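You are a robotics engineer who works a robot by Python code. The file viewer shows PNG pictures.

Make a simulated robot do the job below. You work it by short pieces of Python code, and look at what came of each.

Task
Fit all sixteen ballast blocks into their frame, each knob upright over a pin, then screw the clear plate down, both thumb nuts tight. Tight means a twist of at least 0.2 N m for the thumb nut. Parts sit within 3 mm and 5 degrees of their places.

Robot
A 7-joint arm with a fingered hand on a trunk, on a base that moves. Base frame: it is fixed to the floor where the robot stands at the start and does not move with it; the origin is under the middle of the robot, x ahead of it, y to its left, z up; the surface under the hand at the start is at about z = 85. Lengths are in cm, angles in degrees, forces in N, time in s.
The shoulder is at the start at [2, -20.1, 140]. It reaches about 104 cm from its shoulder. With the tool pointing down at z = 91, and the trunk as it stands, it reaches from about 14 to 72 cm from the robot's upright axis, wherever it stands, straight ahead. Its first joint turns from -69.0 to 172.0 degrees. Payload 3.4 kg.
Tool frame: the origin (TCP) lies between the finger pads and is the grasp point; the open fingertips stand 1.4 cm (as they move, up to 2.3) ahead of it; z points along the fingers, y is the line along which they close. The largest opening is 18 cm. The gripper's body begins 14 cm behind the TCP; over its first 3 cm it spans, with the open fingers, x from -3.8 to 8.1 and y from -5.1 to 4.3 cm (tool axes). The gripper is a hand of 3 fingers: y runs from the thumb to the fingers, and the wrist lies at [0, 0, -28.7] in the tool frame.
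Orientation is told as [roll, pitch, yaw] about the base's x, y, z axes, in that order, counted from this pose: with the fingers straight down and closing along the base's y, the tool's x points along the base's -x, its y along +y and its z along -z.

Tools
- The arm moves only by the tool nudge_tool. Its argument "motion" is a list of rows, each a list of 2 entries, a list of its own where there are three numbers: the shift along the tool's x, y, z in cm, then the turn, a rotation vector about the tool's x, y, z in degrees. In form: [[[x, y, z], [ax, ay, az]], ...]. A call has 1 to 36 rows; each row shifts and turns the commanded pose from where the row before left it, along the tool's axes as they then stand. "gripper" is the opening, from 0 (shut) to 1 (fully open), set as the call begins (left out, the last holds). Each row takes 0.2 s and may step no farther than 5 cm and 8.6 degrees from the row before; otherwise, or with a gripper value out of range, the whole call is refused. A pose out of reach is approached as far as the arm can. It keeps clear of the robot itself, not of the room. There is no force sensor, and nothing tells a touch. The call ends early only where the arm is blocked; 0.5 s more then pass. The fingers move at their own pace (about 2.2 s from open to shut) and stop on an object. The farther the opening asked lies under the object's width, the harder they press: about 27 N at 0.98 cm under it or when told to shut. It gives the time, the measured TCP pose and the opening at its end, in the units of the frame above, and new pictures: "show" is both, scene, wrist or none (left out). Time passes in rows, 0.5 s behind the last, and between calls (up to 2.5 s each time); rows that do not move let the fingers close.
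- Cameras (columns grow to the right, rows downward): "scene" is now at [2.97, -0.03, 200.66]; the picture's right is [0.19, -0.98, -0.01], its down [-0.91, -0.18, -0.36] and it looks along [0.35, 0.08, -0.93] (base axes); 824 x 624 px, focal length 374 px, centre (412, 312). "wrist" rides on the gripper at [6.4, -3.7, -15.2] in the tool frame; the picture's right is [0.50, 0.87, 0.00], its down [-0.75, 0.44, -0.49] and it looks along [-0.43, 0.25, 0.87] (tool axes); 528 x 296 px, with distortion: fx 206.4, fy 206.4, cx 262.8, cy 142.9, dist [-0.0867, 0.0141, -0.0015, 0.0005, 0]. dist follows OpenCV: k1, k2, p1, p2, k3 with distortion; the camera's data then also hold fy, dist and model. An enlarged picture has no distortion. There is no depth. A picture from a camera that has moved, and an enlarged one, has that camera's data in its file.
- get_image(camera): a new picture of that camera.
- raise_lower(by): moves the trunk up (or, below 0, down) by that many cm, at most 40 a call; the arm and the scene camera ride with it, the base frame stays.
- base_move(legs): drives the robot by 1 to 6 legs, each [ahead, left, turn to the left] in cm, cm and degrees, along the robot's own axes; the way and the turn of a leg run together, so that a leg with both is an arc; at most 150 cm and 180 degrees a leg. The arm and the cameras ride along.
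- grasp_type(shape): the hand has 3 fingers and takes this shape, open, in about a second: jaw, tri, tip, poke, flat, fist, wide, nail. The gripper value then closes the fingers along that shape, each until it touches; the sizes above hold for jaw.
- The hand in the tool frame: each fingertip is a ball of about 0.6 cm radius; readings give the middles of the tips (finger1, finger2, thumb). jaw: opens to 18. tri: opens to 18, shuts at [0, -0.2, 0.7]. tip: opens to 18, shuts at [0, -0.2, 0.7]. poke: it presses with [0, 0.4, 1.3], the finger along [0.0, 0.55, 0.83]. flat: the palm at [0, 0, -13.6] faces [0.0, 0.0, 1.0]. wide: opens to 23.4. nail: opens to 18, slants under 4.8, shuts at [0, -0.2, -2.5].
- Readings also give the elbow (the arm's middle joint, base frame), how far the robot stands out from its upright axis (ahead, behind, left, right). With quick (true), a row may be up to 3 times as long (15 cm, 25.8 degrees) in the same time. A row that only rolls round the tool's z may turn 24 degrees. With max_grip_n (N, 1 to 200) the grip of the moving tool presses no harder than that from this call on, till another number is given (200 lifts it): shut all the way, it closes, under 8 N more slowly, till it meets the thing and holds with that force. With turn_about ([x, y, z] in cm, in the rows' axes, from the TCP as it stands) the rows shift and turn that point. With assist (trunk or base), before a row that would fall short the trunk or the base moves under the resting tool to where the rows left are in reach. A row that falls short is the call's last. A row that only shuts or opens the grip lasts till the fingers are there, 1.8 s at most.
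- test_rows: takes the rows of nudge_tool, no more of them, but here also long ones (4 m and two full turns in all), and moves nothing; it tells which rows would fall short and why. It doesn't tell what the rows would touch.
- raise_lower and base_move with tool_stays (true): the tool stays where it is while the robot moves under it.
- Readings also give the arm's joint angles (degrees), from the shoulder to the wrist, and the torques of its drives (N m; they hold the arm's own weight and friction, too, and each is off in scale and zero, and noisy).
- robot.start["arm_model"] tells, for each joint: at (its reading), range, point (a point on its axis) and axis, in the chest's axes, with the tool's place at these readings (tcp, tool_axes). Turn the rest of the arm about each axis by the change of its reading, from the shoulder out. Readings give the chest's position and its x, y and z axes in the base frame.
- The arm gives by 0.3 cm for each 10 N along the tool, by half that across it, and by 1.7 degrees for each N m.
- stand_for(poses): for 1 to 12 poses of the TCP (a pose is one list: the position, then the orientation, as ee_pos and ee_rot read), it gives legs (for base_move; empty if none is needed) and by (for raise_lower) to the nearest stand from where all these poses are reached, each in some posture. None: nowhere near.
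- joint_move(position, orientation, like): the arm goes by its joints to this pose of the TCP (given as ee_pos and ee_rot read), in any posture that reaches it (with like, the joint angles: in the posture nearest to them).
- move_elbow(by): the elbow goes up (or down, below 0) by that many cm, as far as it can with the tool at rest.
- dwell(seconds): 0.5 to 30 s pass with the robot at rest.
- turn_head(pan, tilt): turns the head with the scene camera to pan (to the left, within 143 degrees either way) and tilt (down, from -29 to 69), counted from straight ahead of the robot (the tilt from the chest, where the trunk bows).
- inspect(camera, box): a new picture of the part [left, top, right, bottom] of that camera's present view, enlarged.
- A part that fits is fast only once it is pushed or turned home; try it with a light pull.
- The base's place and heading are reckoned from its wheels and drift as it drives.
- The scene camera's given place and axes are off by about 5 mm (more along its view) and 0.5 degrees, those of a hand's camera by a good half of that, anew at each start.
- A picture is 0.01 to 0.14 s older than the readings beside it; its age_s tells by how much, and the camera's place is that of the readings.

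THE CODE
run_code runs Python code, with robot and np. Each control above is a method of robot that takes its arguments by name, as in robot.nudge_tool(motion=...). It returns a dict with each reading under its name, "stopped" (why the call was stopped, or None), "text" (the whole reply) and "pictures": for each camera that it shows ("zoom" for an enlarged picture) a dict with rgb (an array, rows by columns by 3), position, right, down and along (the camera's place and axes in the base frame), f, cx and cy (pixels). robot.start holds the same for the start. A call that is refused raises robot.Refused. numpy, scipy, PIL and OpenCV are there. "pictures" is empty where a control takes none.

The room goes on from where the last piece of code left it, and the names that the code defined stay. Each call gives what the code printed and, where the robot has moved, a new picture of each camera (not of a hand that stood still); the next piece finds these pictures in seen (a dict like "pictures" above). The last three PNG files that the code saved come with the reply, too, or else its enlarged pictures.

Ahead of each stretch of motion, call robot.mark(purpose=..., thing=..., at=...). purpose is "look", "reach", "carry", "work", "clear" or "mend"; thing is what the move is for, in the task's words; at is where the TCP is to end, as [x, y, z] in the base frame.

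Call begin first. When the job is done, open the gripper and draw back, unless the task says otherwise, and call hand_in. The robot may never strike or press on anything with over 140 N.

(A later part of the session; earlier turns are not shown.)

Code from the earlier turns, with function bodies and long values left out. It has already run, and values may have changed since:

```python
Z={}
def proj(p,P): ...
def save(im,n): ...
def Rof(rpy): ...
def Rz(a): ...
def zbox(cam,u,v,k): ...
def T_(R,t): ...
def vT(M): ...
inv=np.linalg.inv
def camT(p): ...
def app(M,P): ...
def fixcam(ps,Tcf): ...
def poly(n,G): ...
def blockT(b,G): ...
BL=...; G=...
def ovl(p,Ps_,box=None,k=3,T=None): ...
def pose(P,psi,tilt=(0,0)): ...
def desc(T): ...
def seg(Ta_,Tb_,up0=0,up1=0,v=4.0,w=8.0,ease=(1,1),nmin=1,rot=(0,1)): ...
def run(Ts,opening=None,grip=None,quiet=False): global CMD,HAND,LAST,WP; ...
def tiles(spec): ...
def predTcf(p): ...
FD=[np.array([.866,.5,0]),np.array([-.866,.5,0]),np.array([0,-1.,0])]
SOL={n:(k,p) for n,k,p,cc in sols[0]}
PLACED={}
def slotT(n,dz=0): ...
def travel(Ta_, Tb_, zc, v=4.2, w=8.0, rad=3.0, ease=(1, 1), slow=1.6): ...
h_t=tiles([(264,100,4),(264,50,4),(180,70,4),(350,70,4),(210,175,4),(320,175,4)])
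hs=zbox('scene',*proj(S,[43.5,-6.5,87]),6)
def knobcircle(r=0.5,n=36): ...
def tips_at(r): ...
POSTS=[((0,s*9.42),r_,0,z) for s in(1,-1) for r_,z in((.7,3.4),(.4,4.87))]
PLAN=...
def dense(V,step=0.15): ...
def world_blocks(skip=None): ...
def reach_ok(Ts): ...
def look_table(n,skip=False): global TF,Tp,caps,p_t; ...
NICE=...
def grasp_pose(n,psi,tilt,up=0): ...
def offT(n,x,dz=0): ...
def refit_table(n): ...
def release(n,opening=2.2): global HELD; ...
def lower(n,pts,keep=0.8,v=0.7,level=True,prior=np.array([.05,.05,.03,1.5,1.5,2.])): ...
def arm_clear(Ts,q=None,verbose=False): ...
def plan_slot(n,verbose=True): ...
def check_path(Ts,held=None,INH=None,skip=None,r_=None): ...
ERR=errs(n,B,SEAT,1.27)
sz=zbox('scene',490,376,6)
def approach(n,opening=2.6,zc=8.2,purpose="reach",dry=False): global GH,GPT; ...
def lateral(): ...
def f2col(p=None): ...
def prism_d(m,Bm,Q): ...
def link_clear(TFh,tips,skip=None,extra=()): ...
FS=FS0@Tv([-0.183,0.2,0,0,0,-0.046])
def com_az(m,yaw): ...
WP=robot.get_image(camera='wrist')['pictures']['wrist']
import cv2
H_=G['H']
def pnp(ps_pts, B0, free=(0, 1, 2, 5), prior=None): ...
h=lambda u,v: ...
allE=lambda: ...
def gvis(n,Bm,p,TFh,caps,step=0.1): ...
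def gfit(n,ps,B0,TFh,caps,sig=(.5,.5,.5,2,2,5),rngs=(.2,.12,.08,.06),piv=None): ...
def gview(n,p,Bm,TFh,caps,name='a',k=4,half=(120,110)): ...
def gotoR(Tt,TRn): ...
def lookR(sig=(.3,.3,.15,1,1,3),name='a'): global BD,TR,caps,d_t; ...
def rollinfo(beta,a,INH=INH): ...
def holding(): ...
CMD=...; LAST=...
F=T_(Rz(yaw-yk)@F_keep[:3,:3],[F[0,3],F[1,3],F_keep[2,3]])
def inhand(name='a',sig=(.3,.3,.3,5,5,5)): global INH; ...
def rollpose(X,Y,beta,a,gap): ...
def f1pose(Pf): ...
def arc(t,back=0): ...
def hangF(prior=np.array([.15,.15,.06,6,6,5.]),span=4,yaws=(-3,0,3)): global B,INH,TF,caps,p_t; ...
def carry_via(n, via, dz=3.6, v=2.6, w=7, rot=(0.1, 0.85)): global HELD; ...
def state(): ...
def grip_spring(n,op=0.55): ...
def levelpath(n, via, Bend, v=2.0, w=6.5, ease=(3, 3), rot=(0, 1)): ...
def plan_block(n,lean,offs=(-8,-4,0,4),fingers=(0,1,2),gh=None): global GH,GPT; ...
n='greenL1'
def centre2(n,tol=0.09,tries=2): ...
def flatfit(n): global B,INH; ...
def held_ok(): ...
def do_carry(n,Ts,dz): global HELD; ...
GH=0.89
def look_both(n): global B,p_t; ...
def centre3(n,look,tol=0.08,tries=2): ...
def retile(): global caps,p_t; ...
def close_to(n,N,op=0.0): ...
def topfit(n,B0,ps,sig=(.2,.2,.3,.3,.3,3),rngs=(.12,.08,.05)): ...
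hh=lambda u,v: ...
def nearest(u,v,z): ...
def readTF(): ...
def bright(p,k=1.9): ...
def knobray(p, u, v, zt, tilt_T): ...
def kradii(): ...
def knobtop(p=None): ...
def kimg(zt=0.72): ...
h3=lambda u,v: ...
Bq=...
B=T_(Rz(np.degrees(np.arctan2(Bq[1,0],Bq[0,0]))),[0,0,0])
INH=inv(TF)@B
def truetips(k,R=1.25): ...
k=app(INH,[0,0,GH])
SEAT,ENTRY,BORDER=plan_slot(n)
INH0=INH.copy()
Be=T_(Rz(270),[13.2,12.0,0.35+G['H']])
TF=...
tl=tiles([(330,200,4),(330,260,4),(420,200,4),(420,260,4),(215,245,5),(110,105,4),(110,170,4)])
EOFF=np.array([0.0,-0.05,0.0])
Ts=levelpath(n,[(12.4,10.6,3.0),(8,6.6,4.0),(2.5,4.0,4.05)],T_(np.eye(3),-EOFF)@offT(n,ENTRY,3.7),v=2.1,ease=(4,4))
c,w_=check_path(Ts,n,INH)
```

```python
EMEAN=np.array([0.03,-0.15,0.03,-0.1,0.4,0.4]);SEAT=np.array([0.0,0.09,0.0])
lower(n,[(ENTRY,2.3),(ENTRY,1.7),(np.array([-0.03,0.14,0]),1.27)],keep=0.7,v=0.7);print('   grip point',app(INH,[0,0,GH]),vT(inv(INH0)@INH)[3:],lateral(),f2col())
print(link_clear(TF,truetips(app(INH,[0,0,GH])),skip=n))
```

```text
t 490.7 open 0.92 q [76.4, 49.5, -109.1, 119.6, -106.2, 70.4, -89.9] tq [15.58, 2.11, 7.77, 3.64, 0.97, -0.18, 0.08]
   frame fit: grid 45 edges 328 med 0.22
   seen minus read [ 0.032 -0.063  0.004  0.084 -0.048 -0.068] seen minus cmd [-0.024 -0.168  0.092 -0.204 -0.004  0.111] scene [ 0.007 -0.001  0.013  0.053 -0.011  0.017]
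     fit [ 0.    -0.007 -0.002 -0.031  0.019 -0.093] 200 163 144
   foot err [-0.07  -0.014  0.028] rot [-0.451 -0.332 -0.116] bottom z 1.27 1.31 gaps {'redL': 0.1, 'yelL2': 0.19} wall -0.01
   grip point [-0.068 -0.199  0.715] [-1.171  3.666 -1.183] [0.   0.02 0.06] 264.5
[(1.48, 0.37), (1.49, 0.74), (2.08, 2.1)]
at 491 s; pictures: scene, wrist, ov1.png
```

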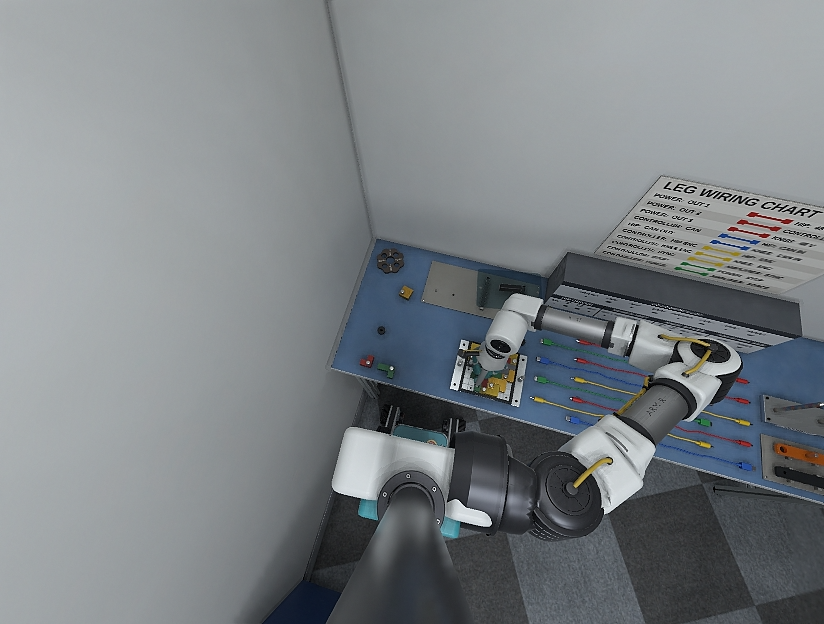

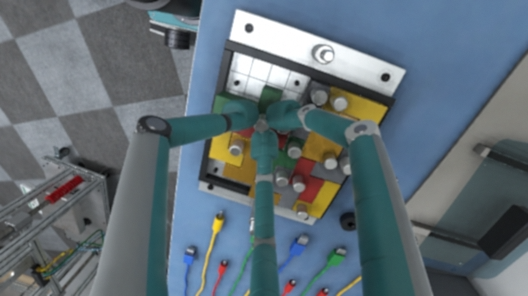

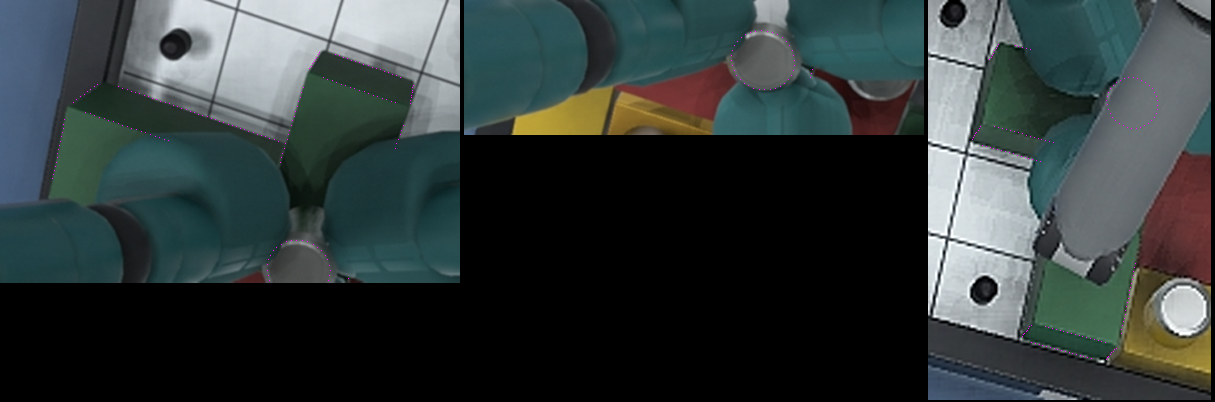

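```python
SEAT=np.array([0.04,0.09,0.0]);tight=np.array([.05,.05,.03,.7,.7,1.5])
lower(n,[(SEAT,1.2),(SEAT,0.8)],v=0.45,level=False,keep=1.0,prior=tight)
if abs(ERR[0][2])<0.1 and np.abs(ERR[0][:2]).max()<0.11 and np.abs(ERR[1][:2]).max()<2:
    SEAT=np.array([0.0,0.085,0.0]);lower(n,[(SEAT,0.0)],v=0.45,level=False,keep=1.0,prior=tight);print(link_clear(TF,truetips(app(INH,[0,0,GH])),skip=n),lateral())
    if ERR[4].mean()<0.2 and np.abs(ERR[0][:2]).max()<0.13: release(n,2.1)
```

```text
t 491.7 open 0.92 q [76.0, 49.3, -109.2, 118.8, -106.5, 70.0, -90.7] tq [15.64, 1.66, 7.87, 3.25, 0.97, -0.06, 0.12]
   frame fit: grid 40 edges 322 med 0.24
   seen minus read [ 0.047 -0.069  0.011  0.041 -0.025  0.017] seen minus cmd [-0.013 -0.167  0.034  0.187  0.005  0.121] scene [ 0.018 -0.003  0.01   0.038 -0.015  0.009]
     fit [-0.008 -0.001  0.023  0.148  0.084  0.094] 202 177 159
   foot err [ 0.018  0.016 -0.036] rot [-0.308 -0.478  0.483] bottom z 0.72 0.78 gaps {'redL': 0.05, 'yelL2': 0.14} wall 0.14
t 492.8 open 0.92 q [75.2, 49.1, -109.4, 118.3, -107.2, 69.4, -90.3] tq [16.39, 1.11, 7.83, 3.6, 1.04, -0.24, 0.1]
   frame fit: grid 37 edges 314 med 0.29
   seen minus read [ 0.11  -0.048 -0.013 -0.008 -0.026 -0.017] seen minus cmd [-0.043 -0.128  0.07   0.161  0.025  0.145] scene [ 0.01  -0.006  0.007  0.041 -0.028  0.012]
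     fit [ 0.005 -0.001 -0.001 -0.068 -0.67   0.26 ] 148 126 107
   foot err [-0.037  0.002  0.035] rot [-0.962 -0.382  0.231] bottom z -0.01 0.06 gaps {'redL': 0.07, 'yelL2': 0.14} wall 0.05
[(0.19, 0.01), (0.2, 0.5), (1.07, 1.81)] [0.   0.02 0.06]
released: open 1.99 [[1.39, 0.82, 0.69], [-1.4, 0.81, 0.81], [-0.01, -1.58, 0.68]]
   frame fit: grid 36 edges 316 med 0.27
   seen minus read [ 0.095 -0.165 -0.011 -0.006 -0.054 -0.04 ] seen minus cmd [ 0.043 -0.112  0.082  0.189  0.076  0.167] scene [ 0.01  -0.001  0.015  0.06  -0.038  0.02 ]
    greenZ [ 0.014 -0.097  0.895] 210 133
    yelL1 [0.072 0.028 0.491] 181 177
    redS [ 0.075 -0.062  0.92 ] 194 143
    greyS [ 0.032 -0.18   0.162] 152 97
    goldV [ 0.109 -0.065 -0.478] 154 137
    yelP [-0.049 -0.009  0.395] 138 128
    greyL [-0.005  0.051  0.434] 123 118
    yelU [ 0.013  0.075 -0.311] 38 37
    greyI [ 0.053 -0.025 -0.363] 111 97
    redL [ 0.017  0.09  -0.09 ] 197 154
    goldU [ 0.108 -0.042  0.536] 374 338
    yelL2 [ 0.073 -0.002  0.482] 296 261
    greenL1 [-0.021  0.087  0.103] 170 130
at 494 s; pictures: scene, wrist, ov1.png
```

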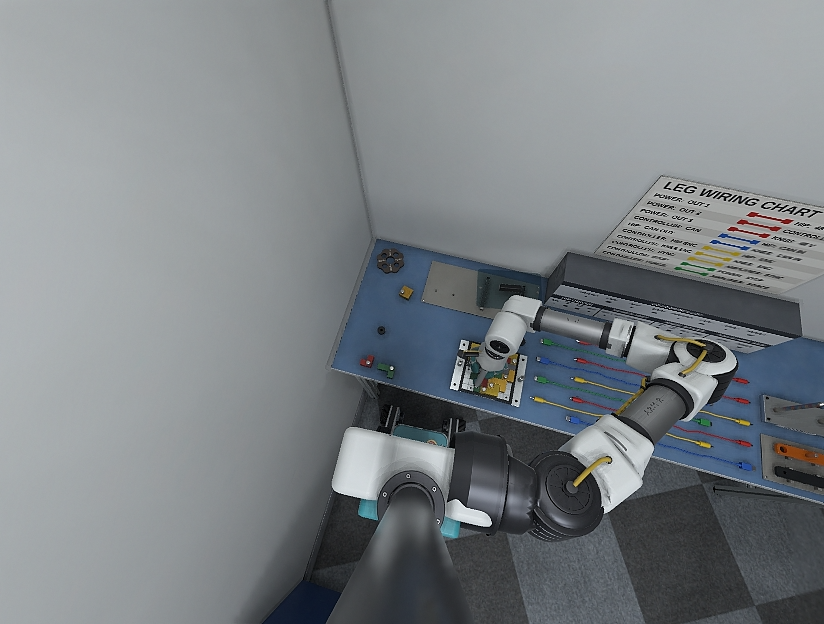

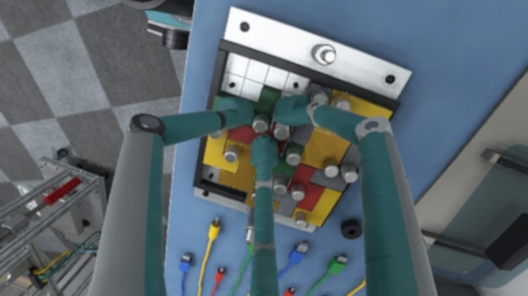

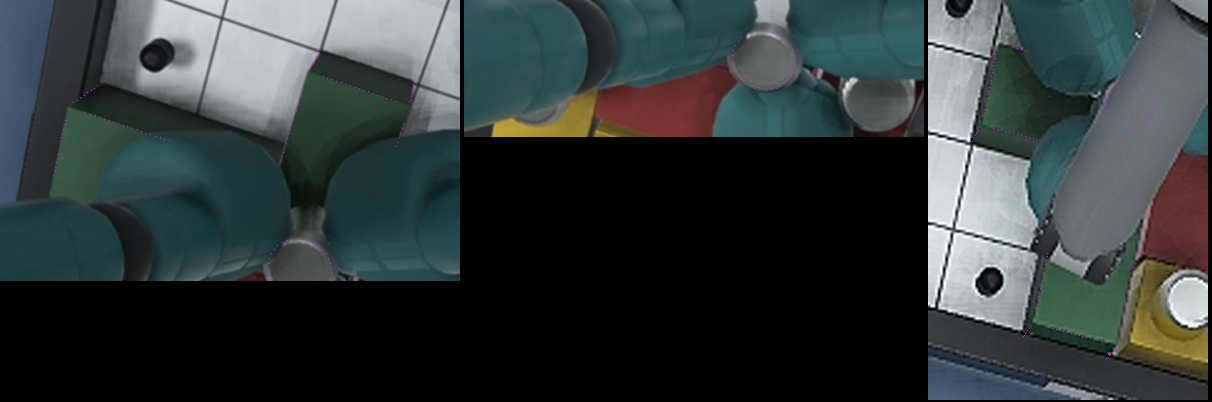

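```python
n='redV';GPT=np.array([0.0,-0.15,0.71]);GH=0.82;SEAT,ENTRY,BORDER=plan_slot(n);print(BORDER,com_az(n,90*SOL[n][0]),90*SOL[n][0])
for pp in (140,143,146,149):
    for tl in ((0,0),(3,0),(2,-2),(0,-3),(2,2)):
        T=pose([0,0,0],pp,tl);T[:3,3]=app(offT(n,SEAT,0),[0,0,GH])-T[:3,:3]@GPT
        print(pp,tl,[c[1] for c in link_clear(T,truetips(GPT),skip=n)],[c[1] for c in link_clear(T,tips_at(1.62),skip=n)])
for pk,tl in ((324,(0,0)),(324,(-3,0)),(324,(3,0)),(204,(0,0)),(84,(0,0))):
    Ts=travel(CMD,F@grasp_pose(n,pk,tl,1.1),F[2,3]+7.4,rad=2.6);print(pk,tl,arm_clear(Ts),reach_ok(Ts))
```

```text
seat [0.05  0.025 0.   ] ({'greyI': 0.08, 'redL': 0.03, 'greenL1': 0.03}, 0.06) entry [-0.     0.225  0.   ] ({'greyI': 0.13, 'redL': 0.23, 'greenL1': 0.12}, -0.14)
True (np.float64(225.0), np.float64(0.8409006643364638)) 180
140 (0, 0) [0.57, 1.83, 0.2] [0.31, 2.28, 0.24]
140 (3, 0) [0.47, 1.83, 0.2] [0.21, 2.28, 0.23]
140 (2, -2) [0.51, 1.83, 0.2] [0.23, 2.28, 0.24]
140 (0, -3) [0.57, 1.83, 0.2] [0.3, 2.28, 0.24]
140 (2, 2) [0.52, 1.83, 0.2] [0.24, 2.28, 0.24]
143 (0, 0) [0.62, 1.83, 0.17] [0.4, 2.28, 0.17]
143 (3, 0) [0.55, 1.83, 0.26] [0.3, 2.28, 0.24]
143 (2, -2) [0.57, 1.83, 0.2] [0.33, 2.28, 0.17]
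143 (0, -3) [0.62, 1.83, 0.11] [0.39, 2.28, 0.09]
143 (2, 2) [0.59, 1.83, 0.26] [0.34, 2.28, 0.24]
146 (0, 0) [0.56, 1.83, 0.03] [0.5, 2.28, 0.01]
146 (3, 0) [0.55, 1.83, 0.13] [0.41, 2.28, 0.09]
146 (2, -2) [0.56, 1.83, 0.06] [0.43, 2.28, 0.02]
146 (0, -3) [0.56, 1.83, -0.04] [0.48, 2.28, -0.07]
146 (2, 2) [0.56, 1.83, 0.14] [0.45, 2.28, 0.11]
149 (0, 0) [0.49, 1.83, -0.12] [0.6, 2.22, -0.15]
149 (3, 0) [0.49, 1.83, -0.01] [0.52, 2.2, -0.05]
149 (2, -2) [0.49, 1.83, -0.08] [0.54, 2.21, -0.12]
149 (0, -3) [0.49, 1.83, -0.18] [0.58, 2.22, -0.22]
149 (2, 2) [0.49, 1.83, -0.01] [0.56, 2.21, -0.04]
324 (0, 0) (np.float64(6.1), np.float64(22.0), array([  75.,   -6., -108.,   92., -107.,   75., -127.])) True
324 (-3, 0) (np.float64(4.7), np.float64(21.8), array([  74.,   -8., -108.,   89., -105.,   77., -128.])) True
324 (3, 0) (np.float64(7.5), np.float64(22.1), array([  74.,   -4., -108.,   95., -108.,   72., -126.])) True
204 (0, 0) (np.float64(6.7), np.float64(22.7), array([  66.,   -3.,  -99.,   93., -115.,   84.,  -10.])) True
84 (0, 0) (np.float64(7.3), np.float64(23.6), array([  53.,   -2.,  -87.,   94., -126.,   95.,  103.])) True
at 494 s; pictures: scene, wrist
```

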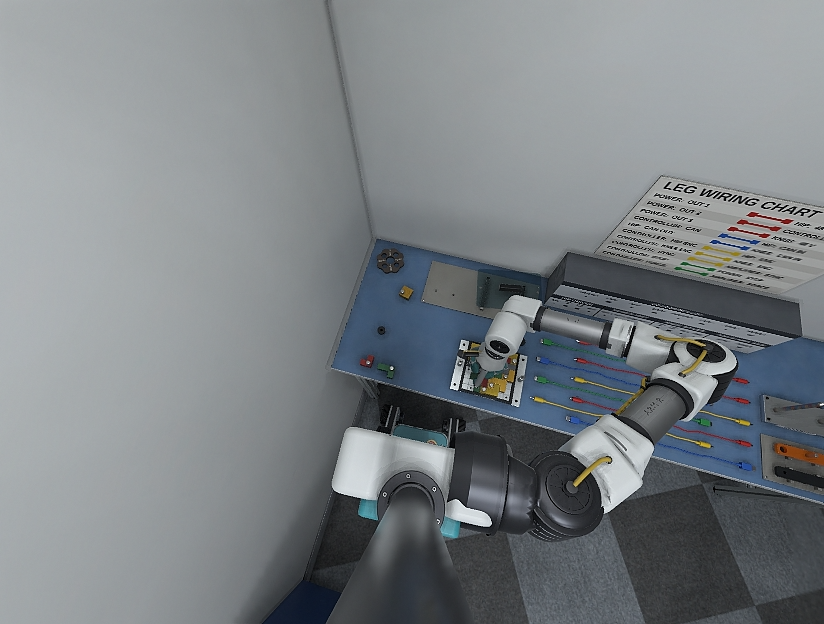

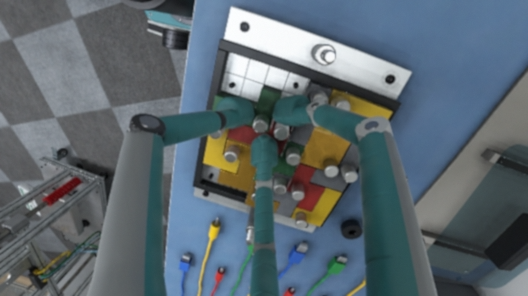

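```python
PLAN[n]=(322,(0,-3));B=blockT(BL[n],G)
approach(n,zc=7.4,opening=2.4)
GPT=np.array([0.0,-0.15,0.71]);GH=0.83
```

```text
path: 13 rows; clearance block 9.00  fingers 0.11 redL@0 left wall 6.2 back wall 31.4
   arm (np.float64(5.7), np.float64(22.0), array([  75.,   -7., -109.,   94., -109.,   76., -121.]))
t 497.1 open 2.33 cmd [ 35.917  30.727  89.602 322.195   0.007  -3.029] hand-cmd [-0.089 -0.053  0.177 -0.084 -0.256  0.371]
   q [75.2, -7.9, -108.7, 93.4, -108.9, 76.0, -121.4] tq [16.82, -2.21, 8.68, 2.66, 0.68, -0.15, 0.07] tips [[1.61, 0.94, 0.73], [-1.59, 0.98, 0.84], [0.09, -1.82, 0.66]] trunk 4.0
n 154 med 0.29 inl 0.78
   seen minus read [ 0.157 -0.011 -0.076 -0.056 -0.004  0.009] seen minus cmd [ 0.071 -0.067  0.101 -0.151 -0.215  0.394]
   block vs map [ 0.01  -0.007  0.     0.002  0.002  0.136] (180, np.int64(150))
at 497 s; pictures: scene, wrist, ov2.png
```

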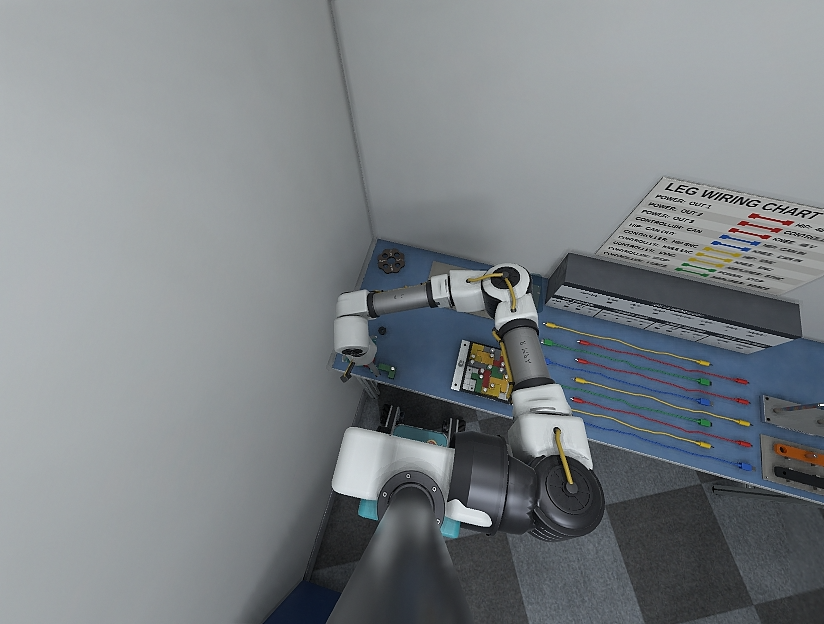

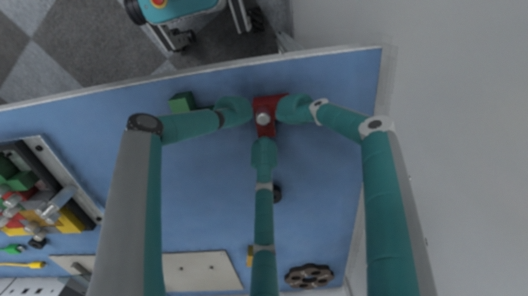

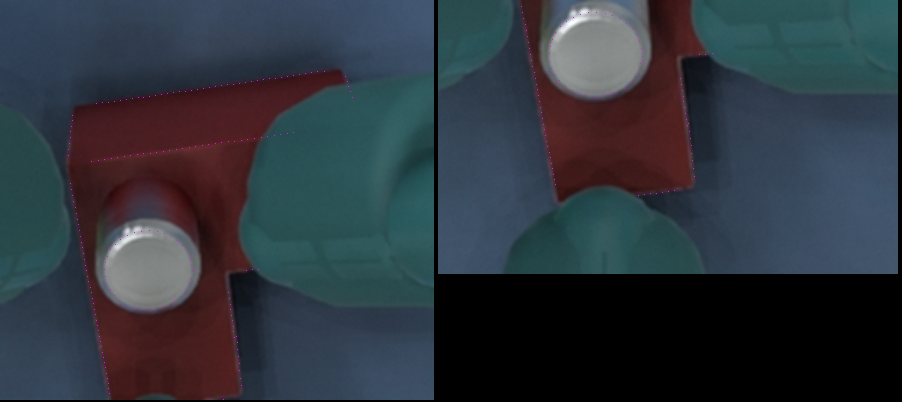

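```python
def look_tab(n):
    look_table(n);refit_table(n)
def zinfo(n):
    o=[app(T,[0,-0.15,0.71])[2]-G['zt'] for T in (TF,readTF(),inv(F)@CMD,inv(F)@T_(Rof(LAST['ee_rot']),LAST['ee_pos']))];print('   tips over top: fit, read, cmd, ee',np.round(o,2),'want',GH);return np.average(o,weights=[2,1,2,1])
def down_to_knob(n):
    want=grasp_pose(n,*PLAN[n],0);e=desc(TF)-desc(inv(F)@CMD);want[:3,3]+=np.array([0.2,0.2,0.6])*e[:3];tg=CMD@inv(TF)@want
    run(seg(CMD,tg,v=0.6,nmin=2,ease=(0,0)),quiet=True);look_tab(n);h_=zinfo(n);zt=0.71+h_-GH
    kp=app(inv(TF),[*BL[n][:2],G['zt']+GH]);ki,_=kimg(zt);print('   knob in tool: fit',kp,'image',ki);return ki
ki=down_to_knob(n)
```

```text
n 194 med 0.34 inl 0.79
   seen minus read [ 0.29  -0.14  -0.056  0.222  0.011  0.005] seen minus cmd [ 0.168 -0.034  0.035  0.345 -0.022  0.276]
   block vs map [ 0.    -0.009 -0.     0.003 -0.004  0.125] (158, np.int64(145))
   tips over top: fit, read, cmd, ee [0.82 0.88 0.79 1.07] want 0.83
   knob in tool: fit [ 0.076 -0.25   0.697] image [ 0.16 -0.31  0.74]
at 498 s; pictures: scene, wrist, ov2.png
```

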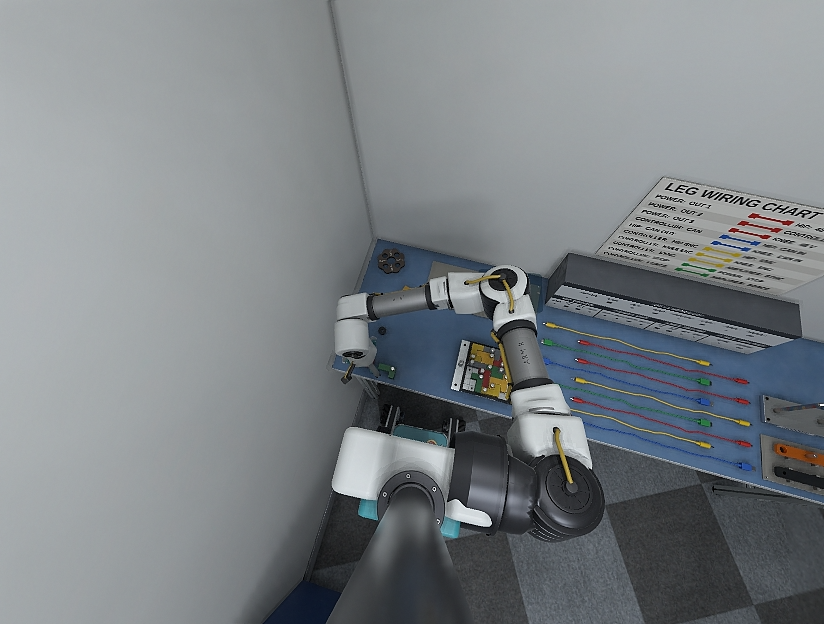

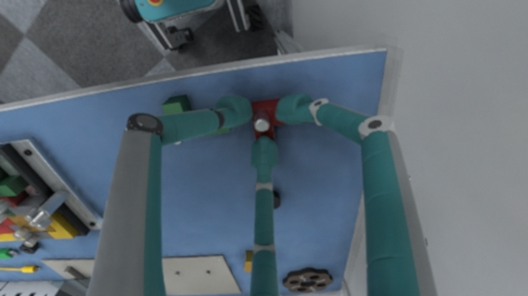

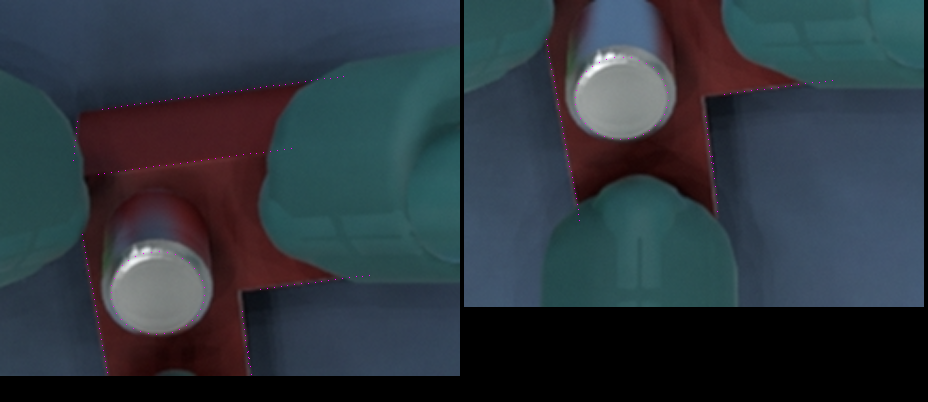

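```python
def nudge_knob(n,kp):
    run([CMD@T_(np.eye(3),[*(0.9*(kp-GPT)[:2]),0])],quiet=True);look_tab(n);kp=app(inv(TF),[*BL[n][:2],G['zt']+GH]);print('   knob in tool',kp);zinfo(n);return kp
def good(k): return abs(k[0])<0.09 and -0.24<k[1]<-0.06
kp=nudge_knob(n,np.array([0.09,-0.26,0.71]))
if good(kp):
    robot.mark(purpose="reach",thing=NICE[n]+" ballast block",at=[float(x) for x in CMD[:3,3]])
    k=close_to(n,2);print(kradii())
    if abs(k[0])<0.11 and -0.26<k[1]<-0.02: k=close_to(n,11);print(kradii())
```

```text
n 207 med 0.32 inl 0.81
   seen minus read [ 0.29  -0.027 -0.087  0.204  0.013  0.003] seen minus cmd [ 0.212 -0.026 -0.063  0.356 -0.081  0.242]
   block vs map [ 0.004 -0.006 -0.     0.002 -0.003  0.073] (159, np.int64(135))
   knob in tool [ 0.013 -0.183  0.597]
   tips over top: fit, read, cmd, ee [0.72 0.81 0.78 1.  ] want 0.83
t 499.6 2 N: open 0.99 [[0.82, 0.35, 0.6], [-0.9, 0.61, 0.68], [0.05, -1.13, 0.66]]
   moved by grip [ 0.024 -0.028 -0.015  0.225 -0.333  0.243] (85, np.int64(82)) grip point [-0.02  -0.196  0.613]
   cage0 [ 99. 132. 128.] finger radii [0.89 1.09 1.13] sideways [ 0.11  0.08 -0.05] 264.2 tips over top [0.82 0.82 0.75]
[-0.11 -0.09  1.04]
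t 500.0 11 N: open 0.89 [[0.7, 0.37, 0.71], [-0.9, 0.61, 0.68], [-0.04, -1.08, 0.7]]
   moved by grip [ 0.022 -0.031 -0.015  0.198 -0.368  0.447] (90, np.int64(86)) grip point [-0.02  -0.2    0.613]
   cage0 [ 99. 132. 129.] finger radii [0.79 1.09 1.08] sideways [0.03 0.08 0.04] 264.5 tips over top [0.72 0.82 0.72]
[-0.17 -0.09  0.99]
at 500 s; pictures: scene, wrist, ov2.png, ov1.png
```

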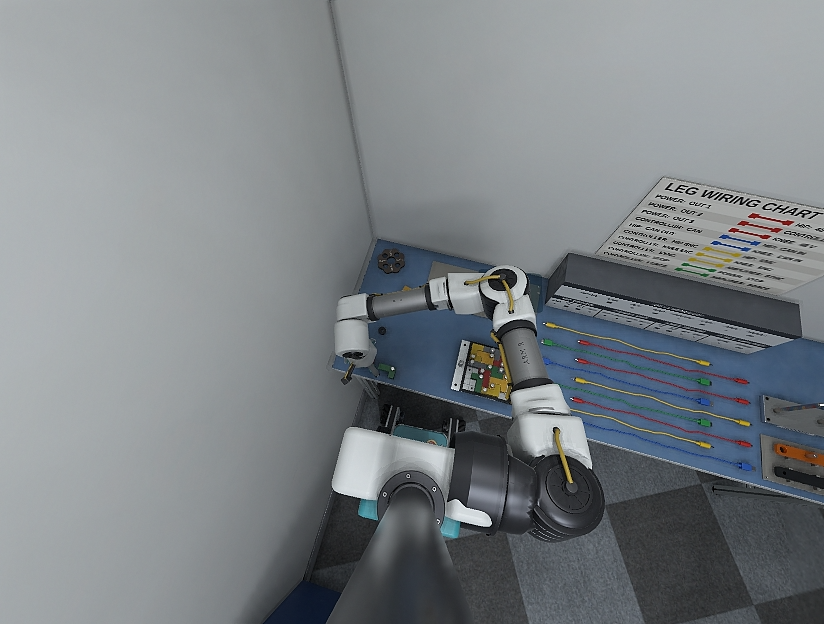

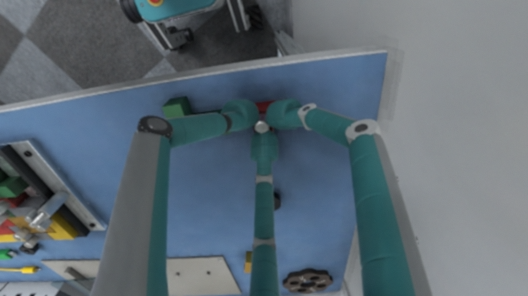

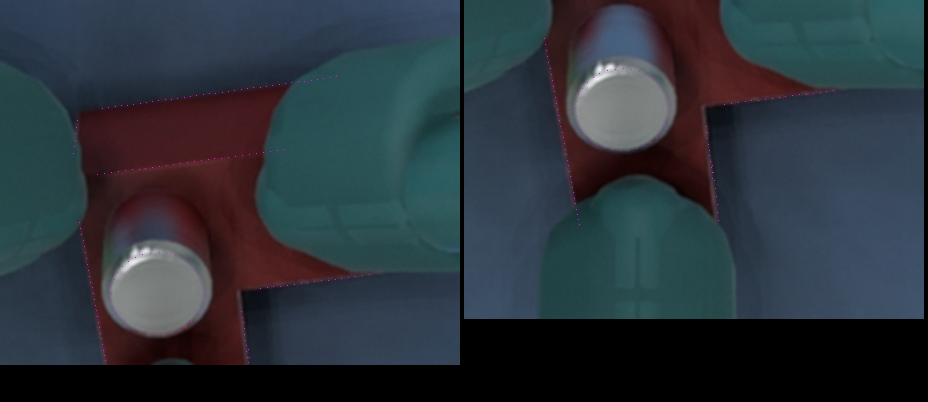

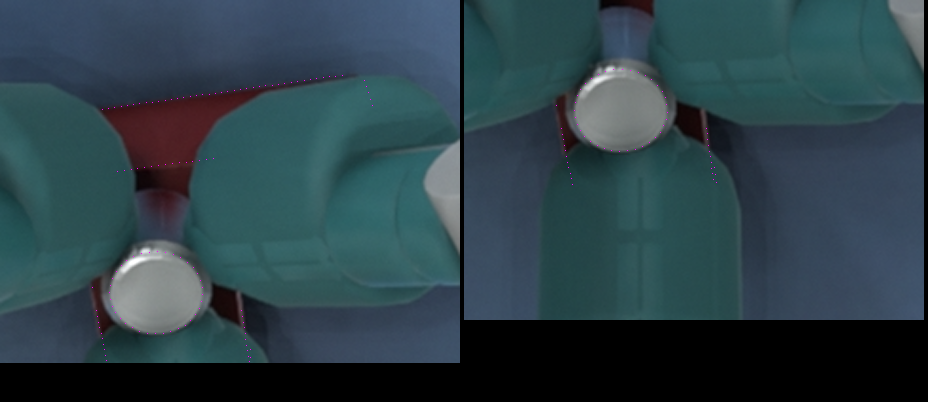

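```python
INH=T_(np.eye(3),0.06*np.array([-0.42,0.24,1]))@INH;INH0=INH.copy();HELD=True
yw=np.degrees(np.arctan2(B[1,0],B[0,0]));TURN=-180-yw;print(yw)
EOFF=np.array([0.0,-0.1,0.03])
Ts=levelpath(n,[(-6.6,36.2,0.2),(-2.2,33,0.9),(-0.8,24,1.3),(-2.6,15,3.5),(-2.6,9.6,3.95)],T_(np.eye(3),-EOFF)@offT(n,ENTRY,3.7),v=2.0,w=7.5,ease=(4,4),rot=(0.04,0.72));c,w_=check_path(Ts,n,INH);print(arm_clear(Ts))
def body_clear(n,Ts):
    m=9
    for T in Ts:
        Bx=inv(F)@T@INH;Q=app(Bx,np.c_[dense(poly(n,G),0.4),-H_*np.ones(len(dense(poly(n,G),0.4)))])
        for k_,Bm in world_blocks(n): m=min(m,prism_d(k_,Bm,Q))
    return round(m,2)
print(body_clear(n,Ts),POSTS)
if c>0.25 and w_>1 and body_clear(n,Ts)>0.5 and reach_ok(Ts): do_carry(n,Ts,3.7)
```

```text
0.938679935008555
   path: 33 rows; clearance block 0.31 greyI@32 fingers 1.25 post@30 left wall 6.4 back wall 27.6
(np.float64(5.8), np.float64(21.4), array([  62.,   48.,  -88.,  121., -113.,   84.,   27.]))
1.39 [((0, 9.42), 0.7, 0, 3.4), ((0, 9.42), 0.4, 0, 4.87), ((0, -9.42), 0.7, 0, 3.4), ((0, -9.42), 0.4, 0, 4.87)]
t 507.2 open 0.96 cmd [ 42.39    0.635  92.954 141.768   0.101   2.756] hand-cmd [-0.025  0.115 -0.027  0.004  0.117  0.104]
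   q [61.6, 46.1, -87.5, 121.0, -113.4, 85.3, 27.7] tq [15.29, 3.35, 7.9, 3.63, 0.85, -0.12, 0.07] tips [[0.56, 0.33, 0.75], [-0.94, 0.53, 0.67], [-0.01, -1.13, 0.53]] trunk 4.0
   frame fit: grid 9 edges 190 med 0.14
   seen minus read [-0.031 -0.027 -0.026 -0.002 -0.376  0.419] seen minus cmd [-0.058  0.09  -0.054 -0.008 -0.302  0.508] scene [ 0.005  0.005  0.035  0.141 -0.059  0.026]
     fit [-0.003 -0.075 -0.029 -1.092  1.203 -1.108] 89 68 44
     fit [-0.003 -0.041 -0.017 -2.332  1.344 -1.647] 76 64 49
   foot err [-0.014  0.316 -0.092] rot [ 2.036 -0.98  -1.724] bottom z 3.5 3.65 gaps {'greyI': 0.16, 'redL': 0.52, 'greenL1': 0.03} wall -0.53
   grip point [-0.064 -0.211  0.682] turn in hand [-2.346  1.484 -1.717] [-0.01 -0.01  0.01] 262.0
at 507 s; pictures: scene, wrist, ov1.png
```

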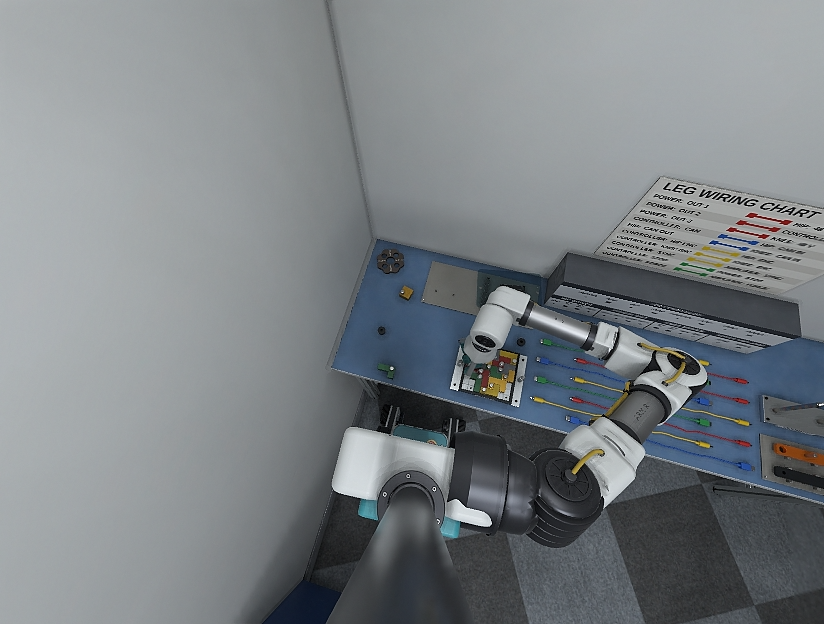

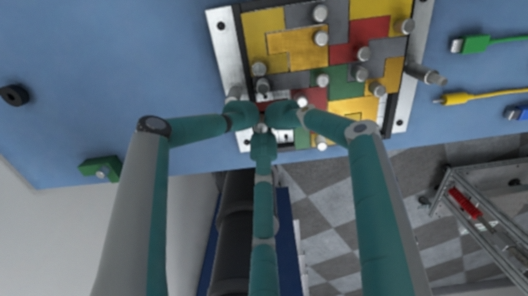

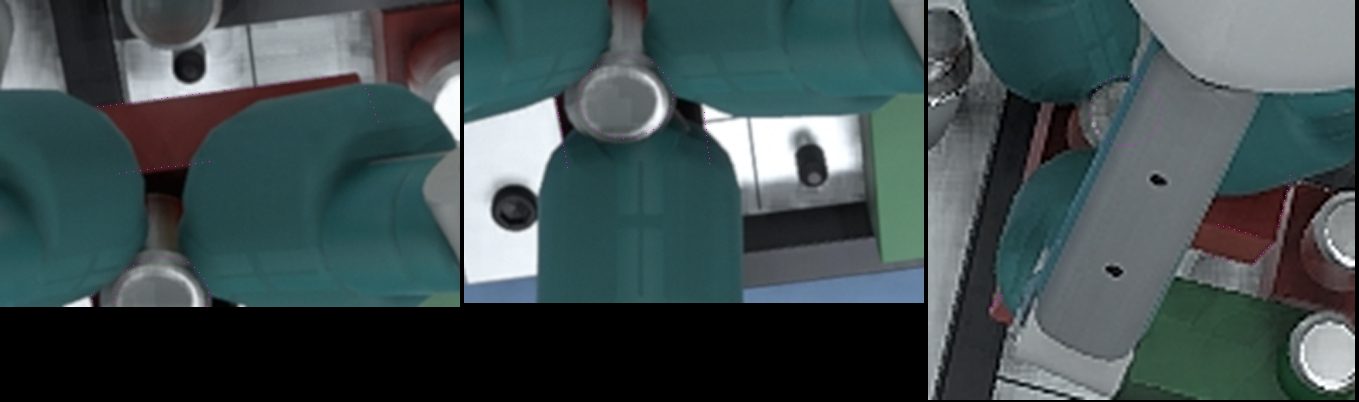

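```python
def both_views(n,Bm,k=26,name=('a','b')):
    global sz,wz
    S=robot.get_image(camera='scene')['pictures']['scene'];c=proj(S,app(FS,app(Bm,[*poly(n,G).mean(0),-0.8])));sz=zbox('scene',*c,k);sz['Tcf']=inv(camT(sz))@camT(hs)@hs['Tcf']
    c=proj(WP,app(F,app(Bm,[*poly(n,G).mean(0),-0.3])));wz=zbox('wrist',*c,4.2);wz['Tcf']=inv(camT(wz))@camT(h_t[0])@h_t[0]['Tcf']
    for p,nm,kk in ((sz,name[0],1),(wz,name[1],2)):
        P,D=gvis(n,Bm,p,None,None,0.05);save(ovl(bright(p,1.5),[app(Bm,P),app(Bm,knobcircle()[0])],None,kk),nm)
both_views(n,B)
```

```text
at 507 s; pictures: a.png, b.png
```

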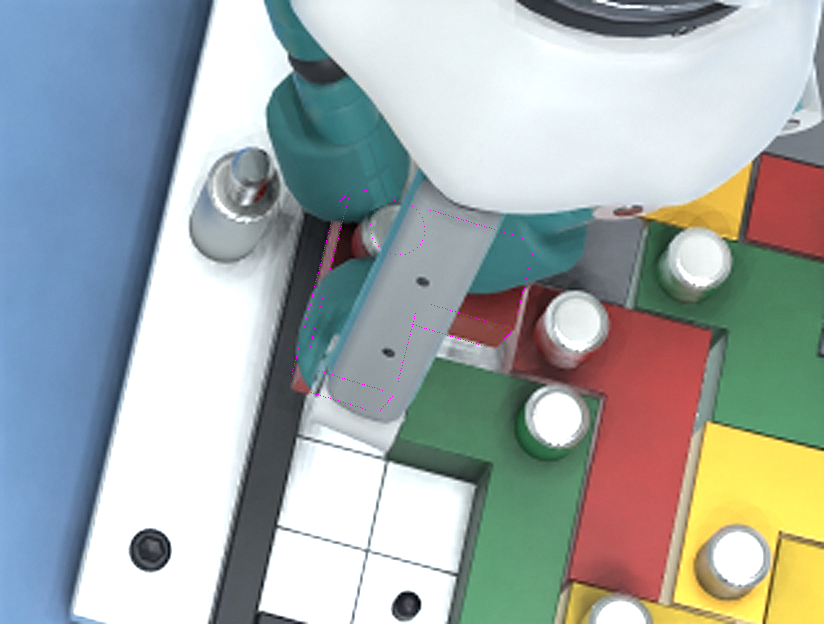

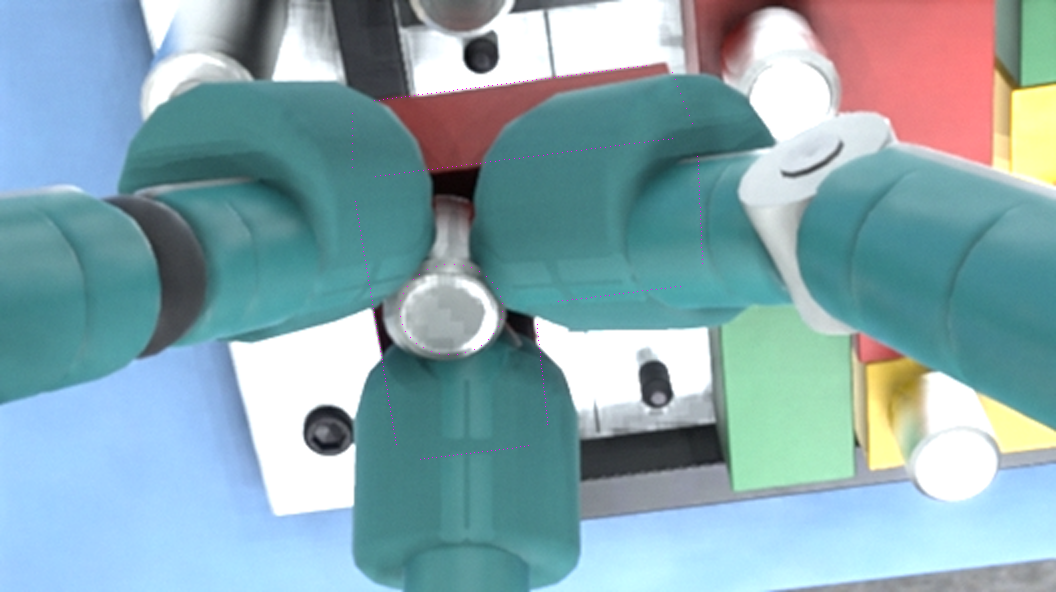

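```python
EMEAN=np.array([-0.03,0.0,0.0,0.0,-0.2,0.4])
lower(n,[(ENTRY,2.25)],keep=0.8,prior=np.array([.04,.04,.03,1.,1.,1.5]));print('   grip point',app(INH,[0,0,GH]),vT(inv(INH0)@INH)[3:],lateral(),f2col(),link_clear(TF,truetips(app(INH,[0,0,GH])),skip=n))
both_views(n,B)
```

```text
t 508.3 open 0.99 q [61.9, 44.4, -89.5, 118.6, -113.6, 85.9, 25.8] tq [16.43, 2.95, 8.09, 4.16, 1.04, -0.05, 0.13]
   frame fit: grid 8 edges 199 med 0.17
   seen minus read [ 0.011  0.093 -0.004 -0.032 -0.411  0.831] seen minus cmd [-0.062 -0.063 -0.148  0.25  -0.404  0.983] scene [ 0.005  0.005  0.031  0.135 -0.077  0.022]
     fit [ 0.005 -0.034 -0.03   1.272 -0.109  0.643] 73 52 13
     fit [ 0.016  0.008 -0.014 -0.066  0.415 -0.072] 66 47 33
   foot err [-0.037 -0.146 -0.12 ] rot [-0.004  0.094  0.18 ] bottom z 2.13 2.13 gaps {'greyI': 0.16, 'redL': 0.08, 'greenL1': 0.08} wall 0.01
   grip point [-0.071 -0.195  0.697] [-2.438  1.897 -1.795] [-0.01 -0.01  0.01] 262.5 [(2.42, 1.39), (2.56, 2.4), (2.24, 0.75)]
at 508 s; pictures: scene, wrist, ov1.png, a.png, b.png
```

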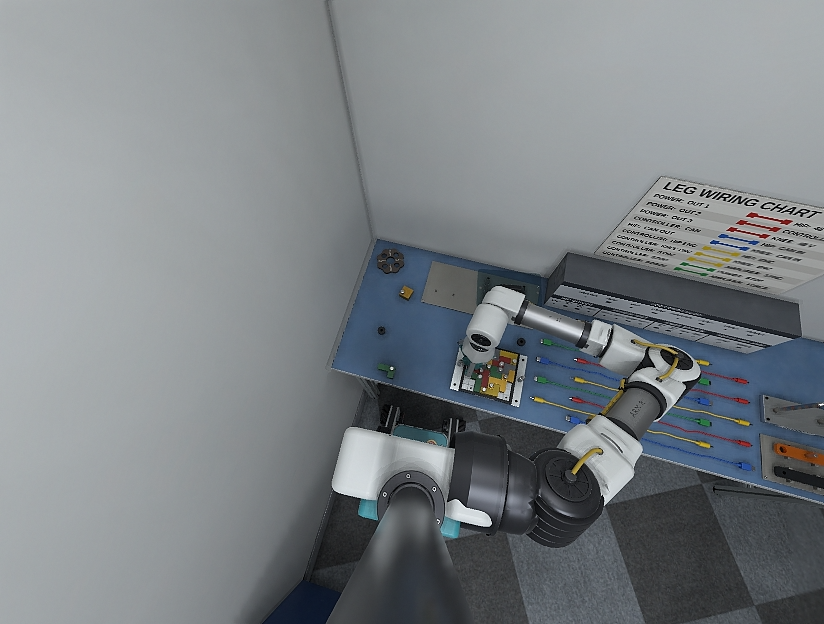

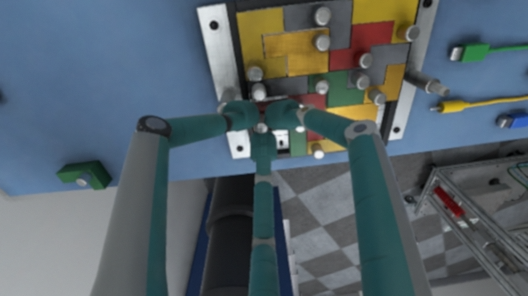

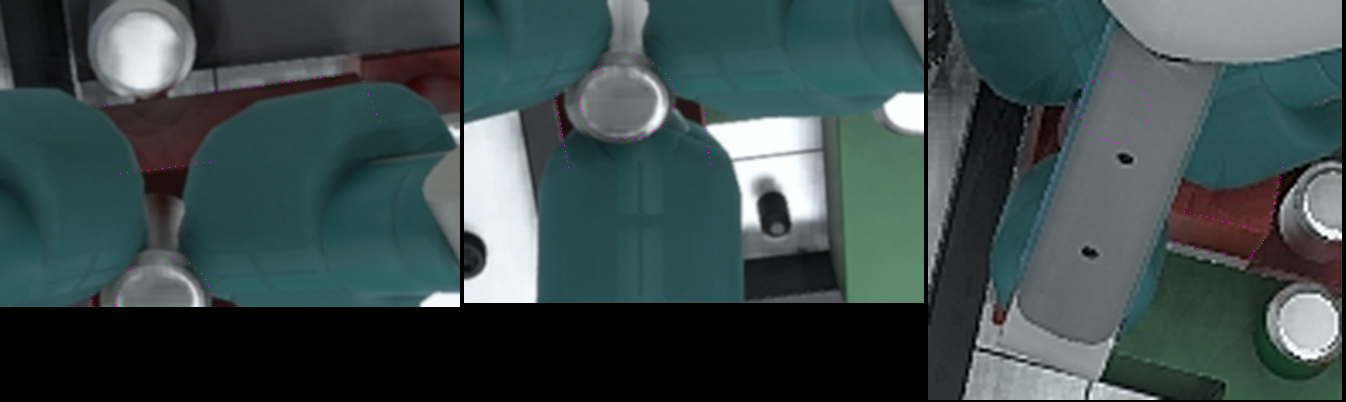

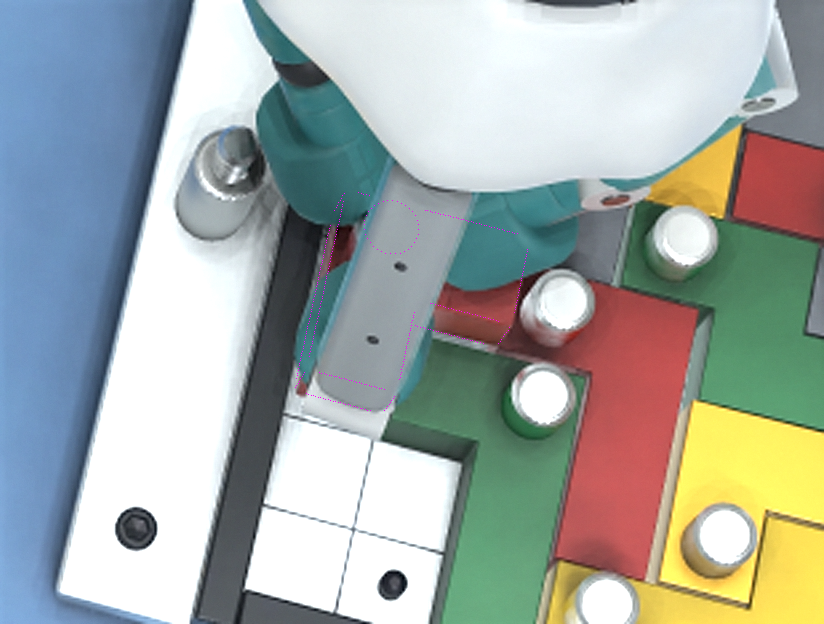

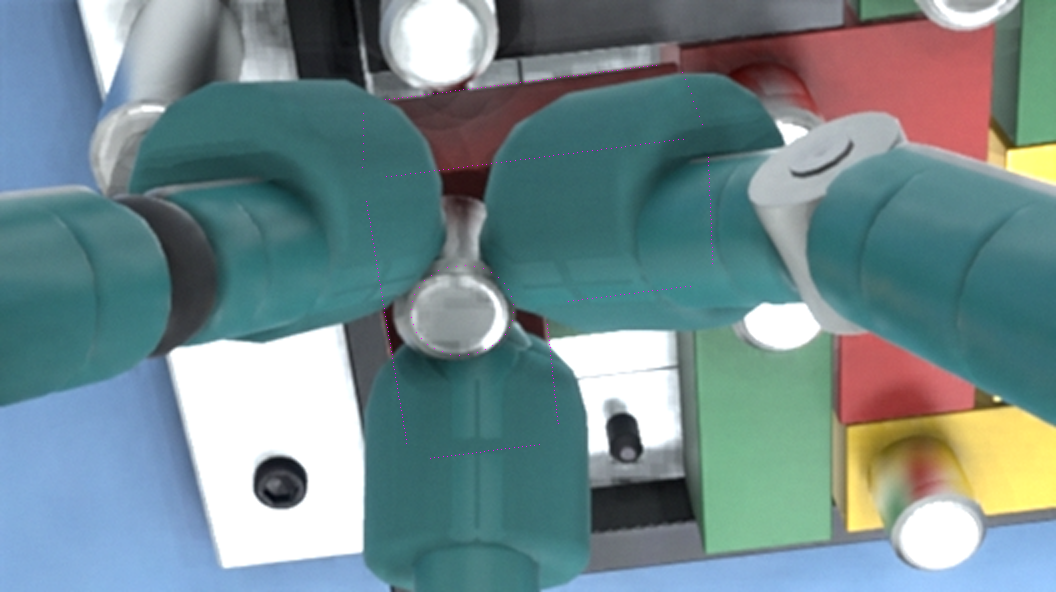

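```python
lower(n,[(np.array([0.0,0.13,0]),2.05),(np.array([0.0,0.11,0]),1.65),(np.array([0.0,0.0,0]),1.27)],keep=1.0,v=0.6,level=False,prior=np.array([.04,.04,.03,.7,.7,1.5]));print('   grip point',app(INH,[0,0,GH]),vT(inv(INH0)@INH)[3:],lateral(),f2col(),link_clear(TF,truetips(app(INH,[0,0,GH])),skip=n))
both_views(n,B)
```

```text
t 509.3 open 0.89 q [61.5, 44.3, -89.9, 117.9, -114.1, 85.1, 25.5] tq [15.89, 3.05, 7.93, 3.76, 0.88, -0.07, 0.01]
   frame fit: grid 8 edges 188 med 0.26
   seen minus read [ 0.226 -0.061 -0.05  -0.007 -0.468  1.048] seen minus cmd [ 0.05   0.013  0.013  0.343 -0.303  1.376] scene [-0.001 -0.004  0.02   0.116 -0.085  0.022]
     fit [-0.008  0.008 -0.01  -0.16  -0.32  -0.516] 48 27 12
     fit [ 0.01  -0.048  0.001  0.886 -0.386  1.193] 48 35 -4
     fit [-0.009  0.017 -0.011 -0.347 -0.242 -0.837] 48 27 8
   foot err [0.079 0.082 0.152] rot [ 0.262  0.811 -0.436] bottom z 1.4 1.46 gaps {'greyI': 0.07, 'redL': 0.08, 'greenL1': 0.1} wall -0.01
   grip point [-0.06  -0.194  0.707] [-2.611  1.569 -2.301] [ 0.07 -0.01  0.01] 262.5 [(1.7, 0.82), (1.9, 1.95), (1.53, 0.48)]
at 509 s; pictures: scene, wrist, ov1.png, a.png, b.png
```

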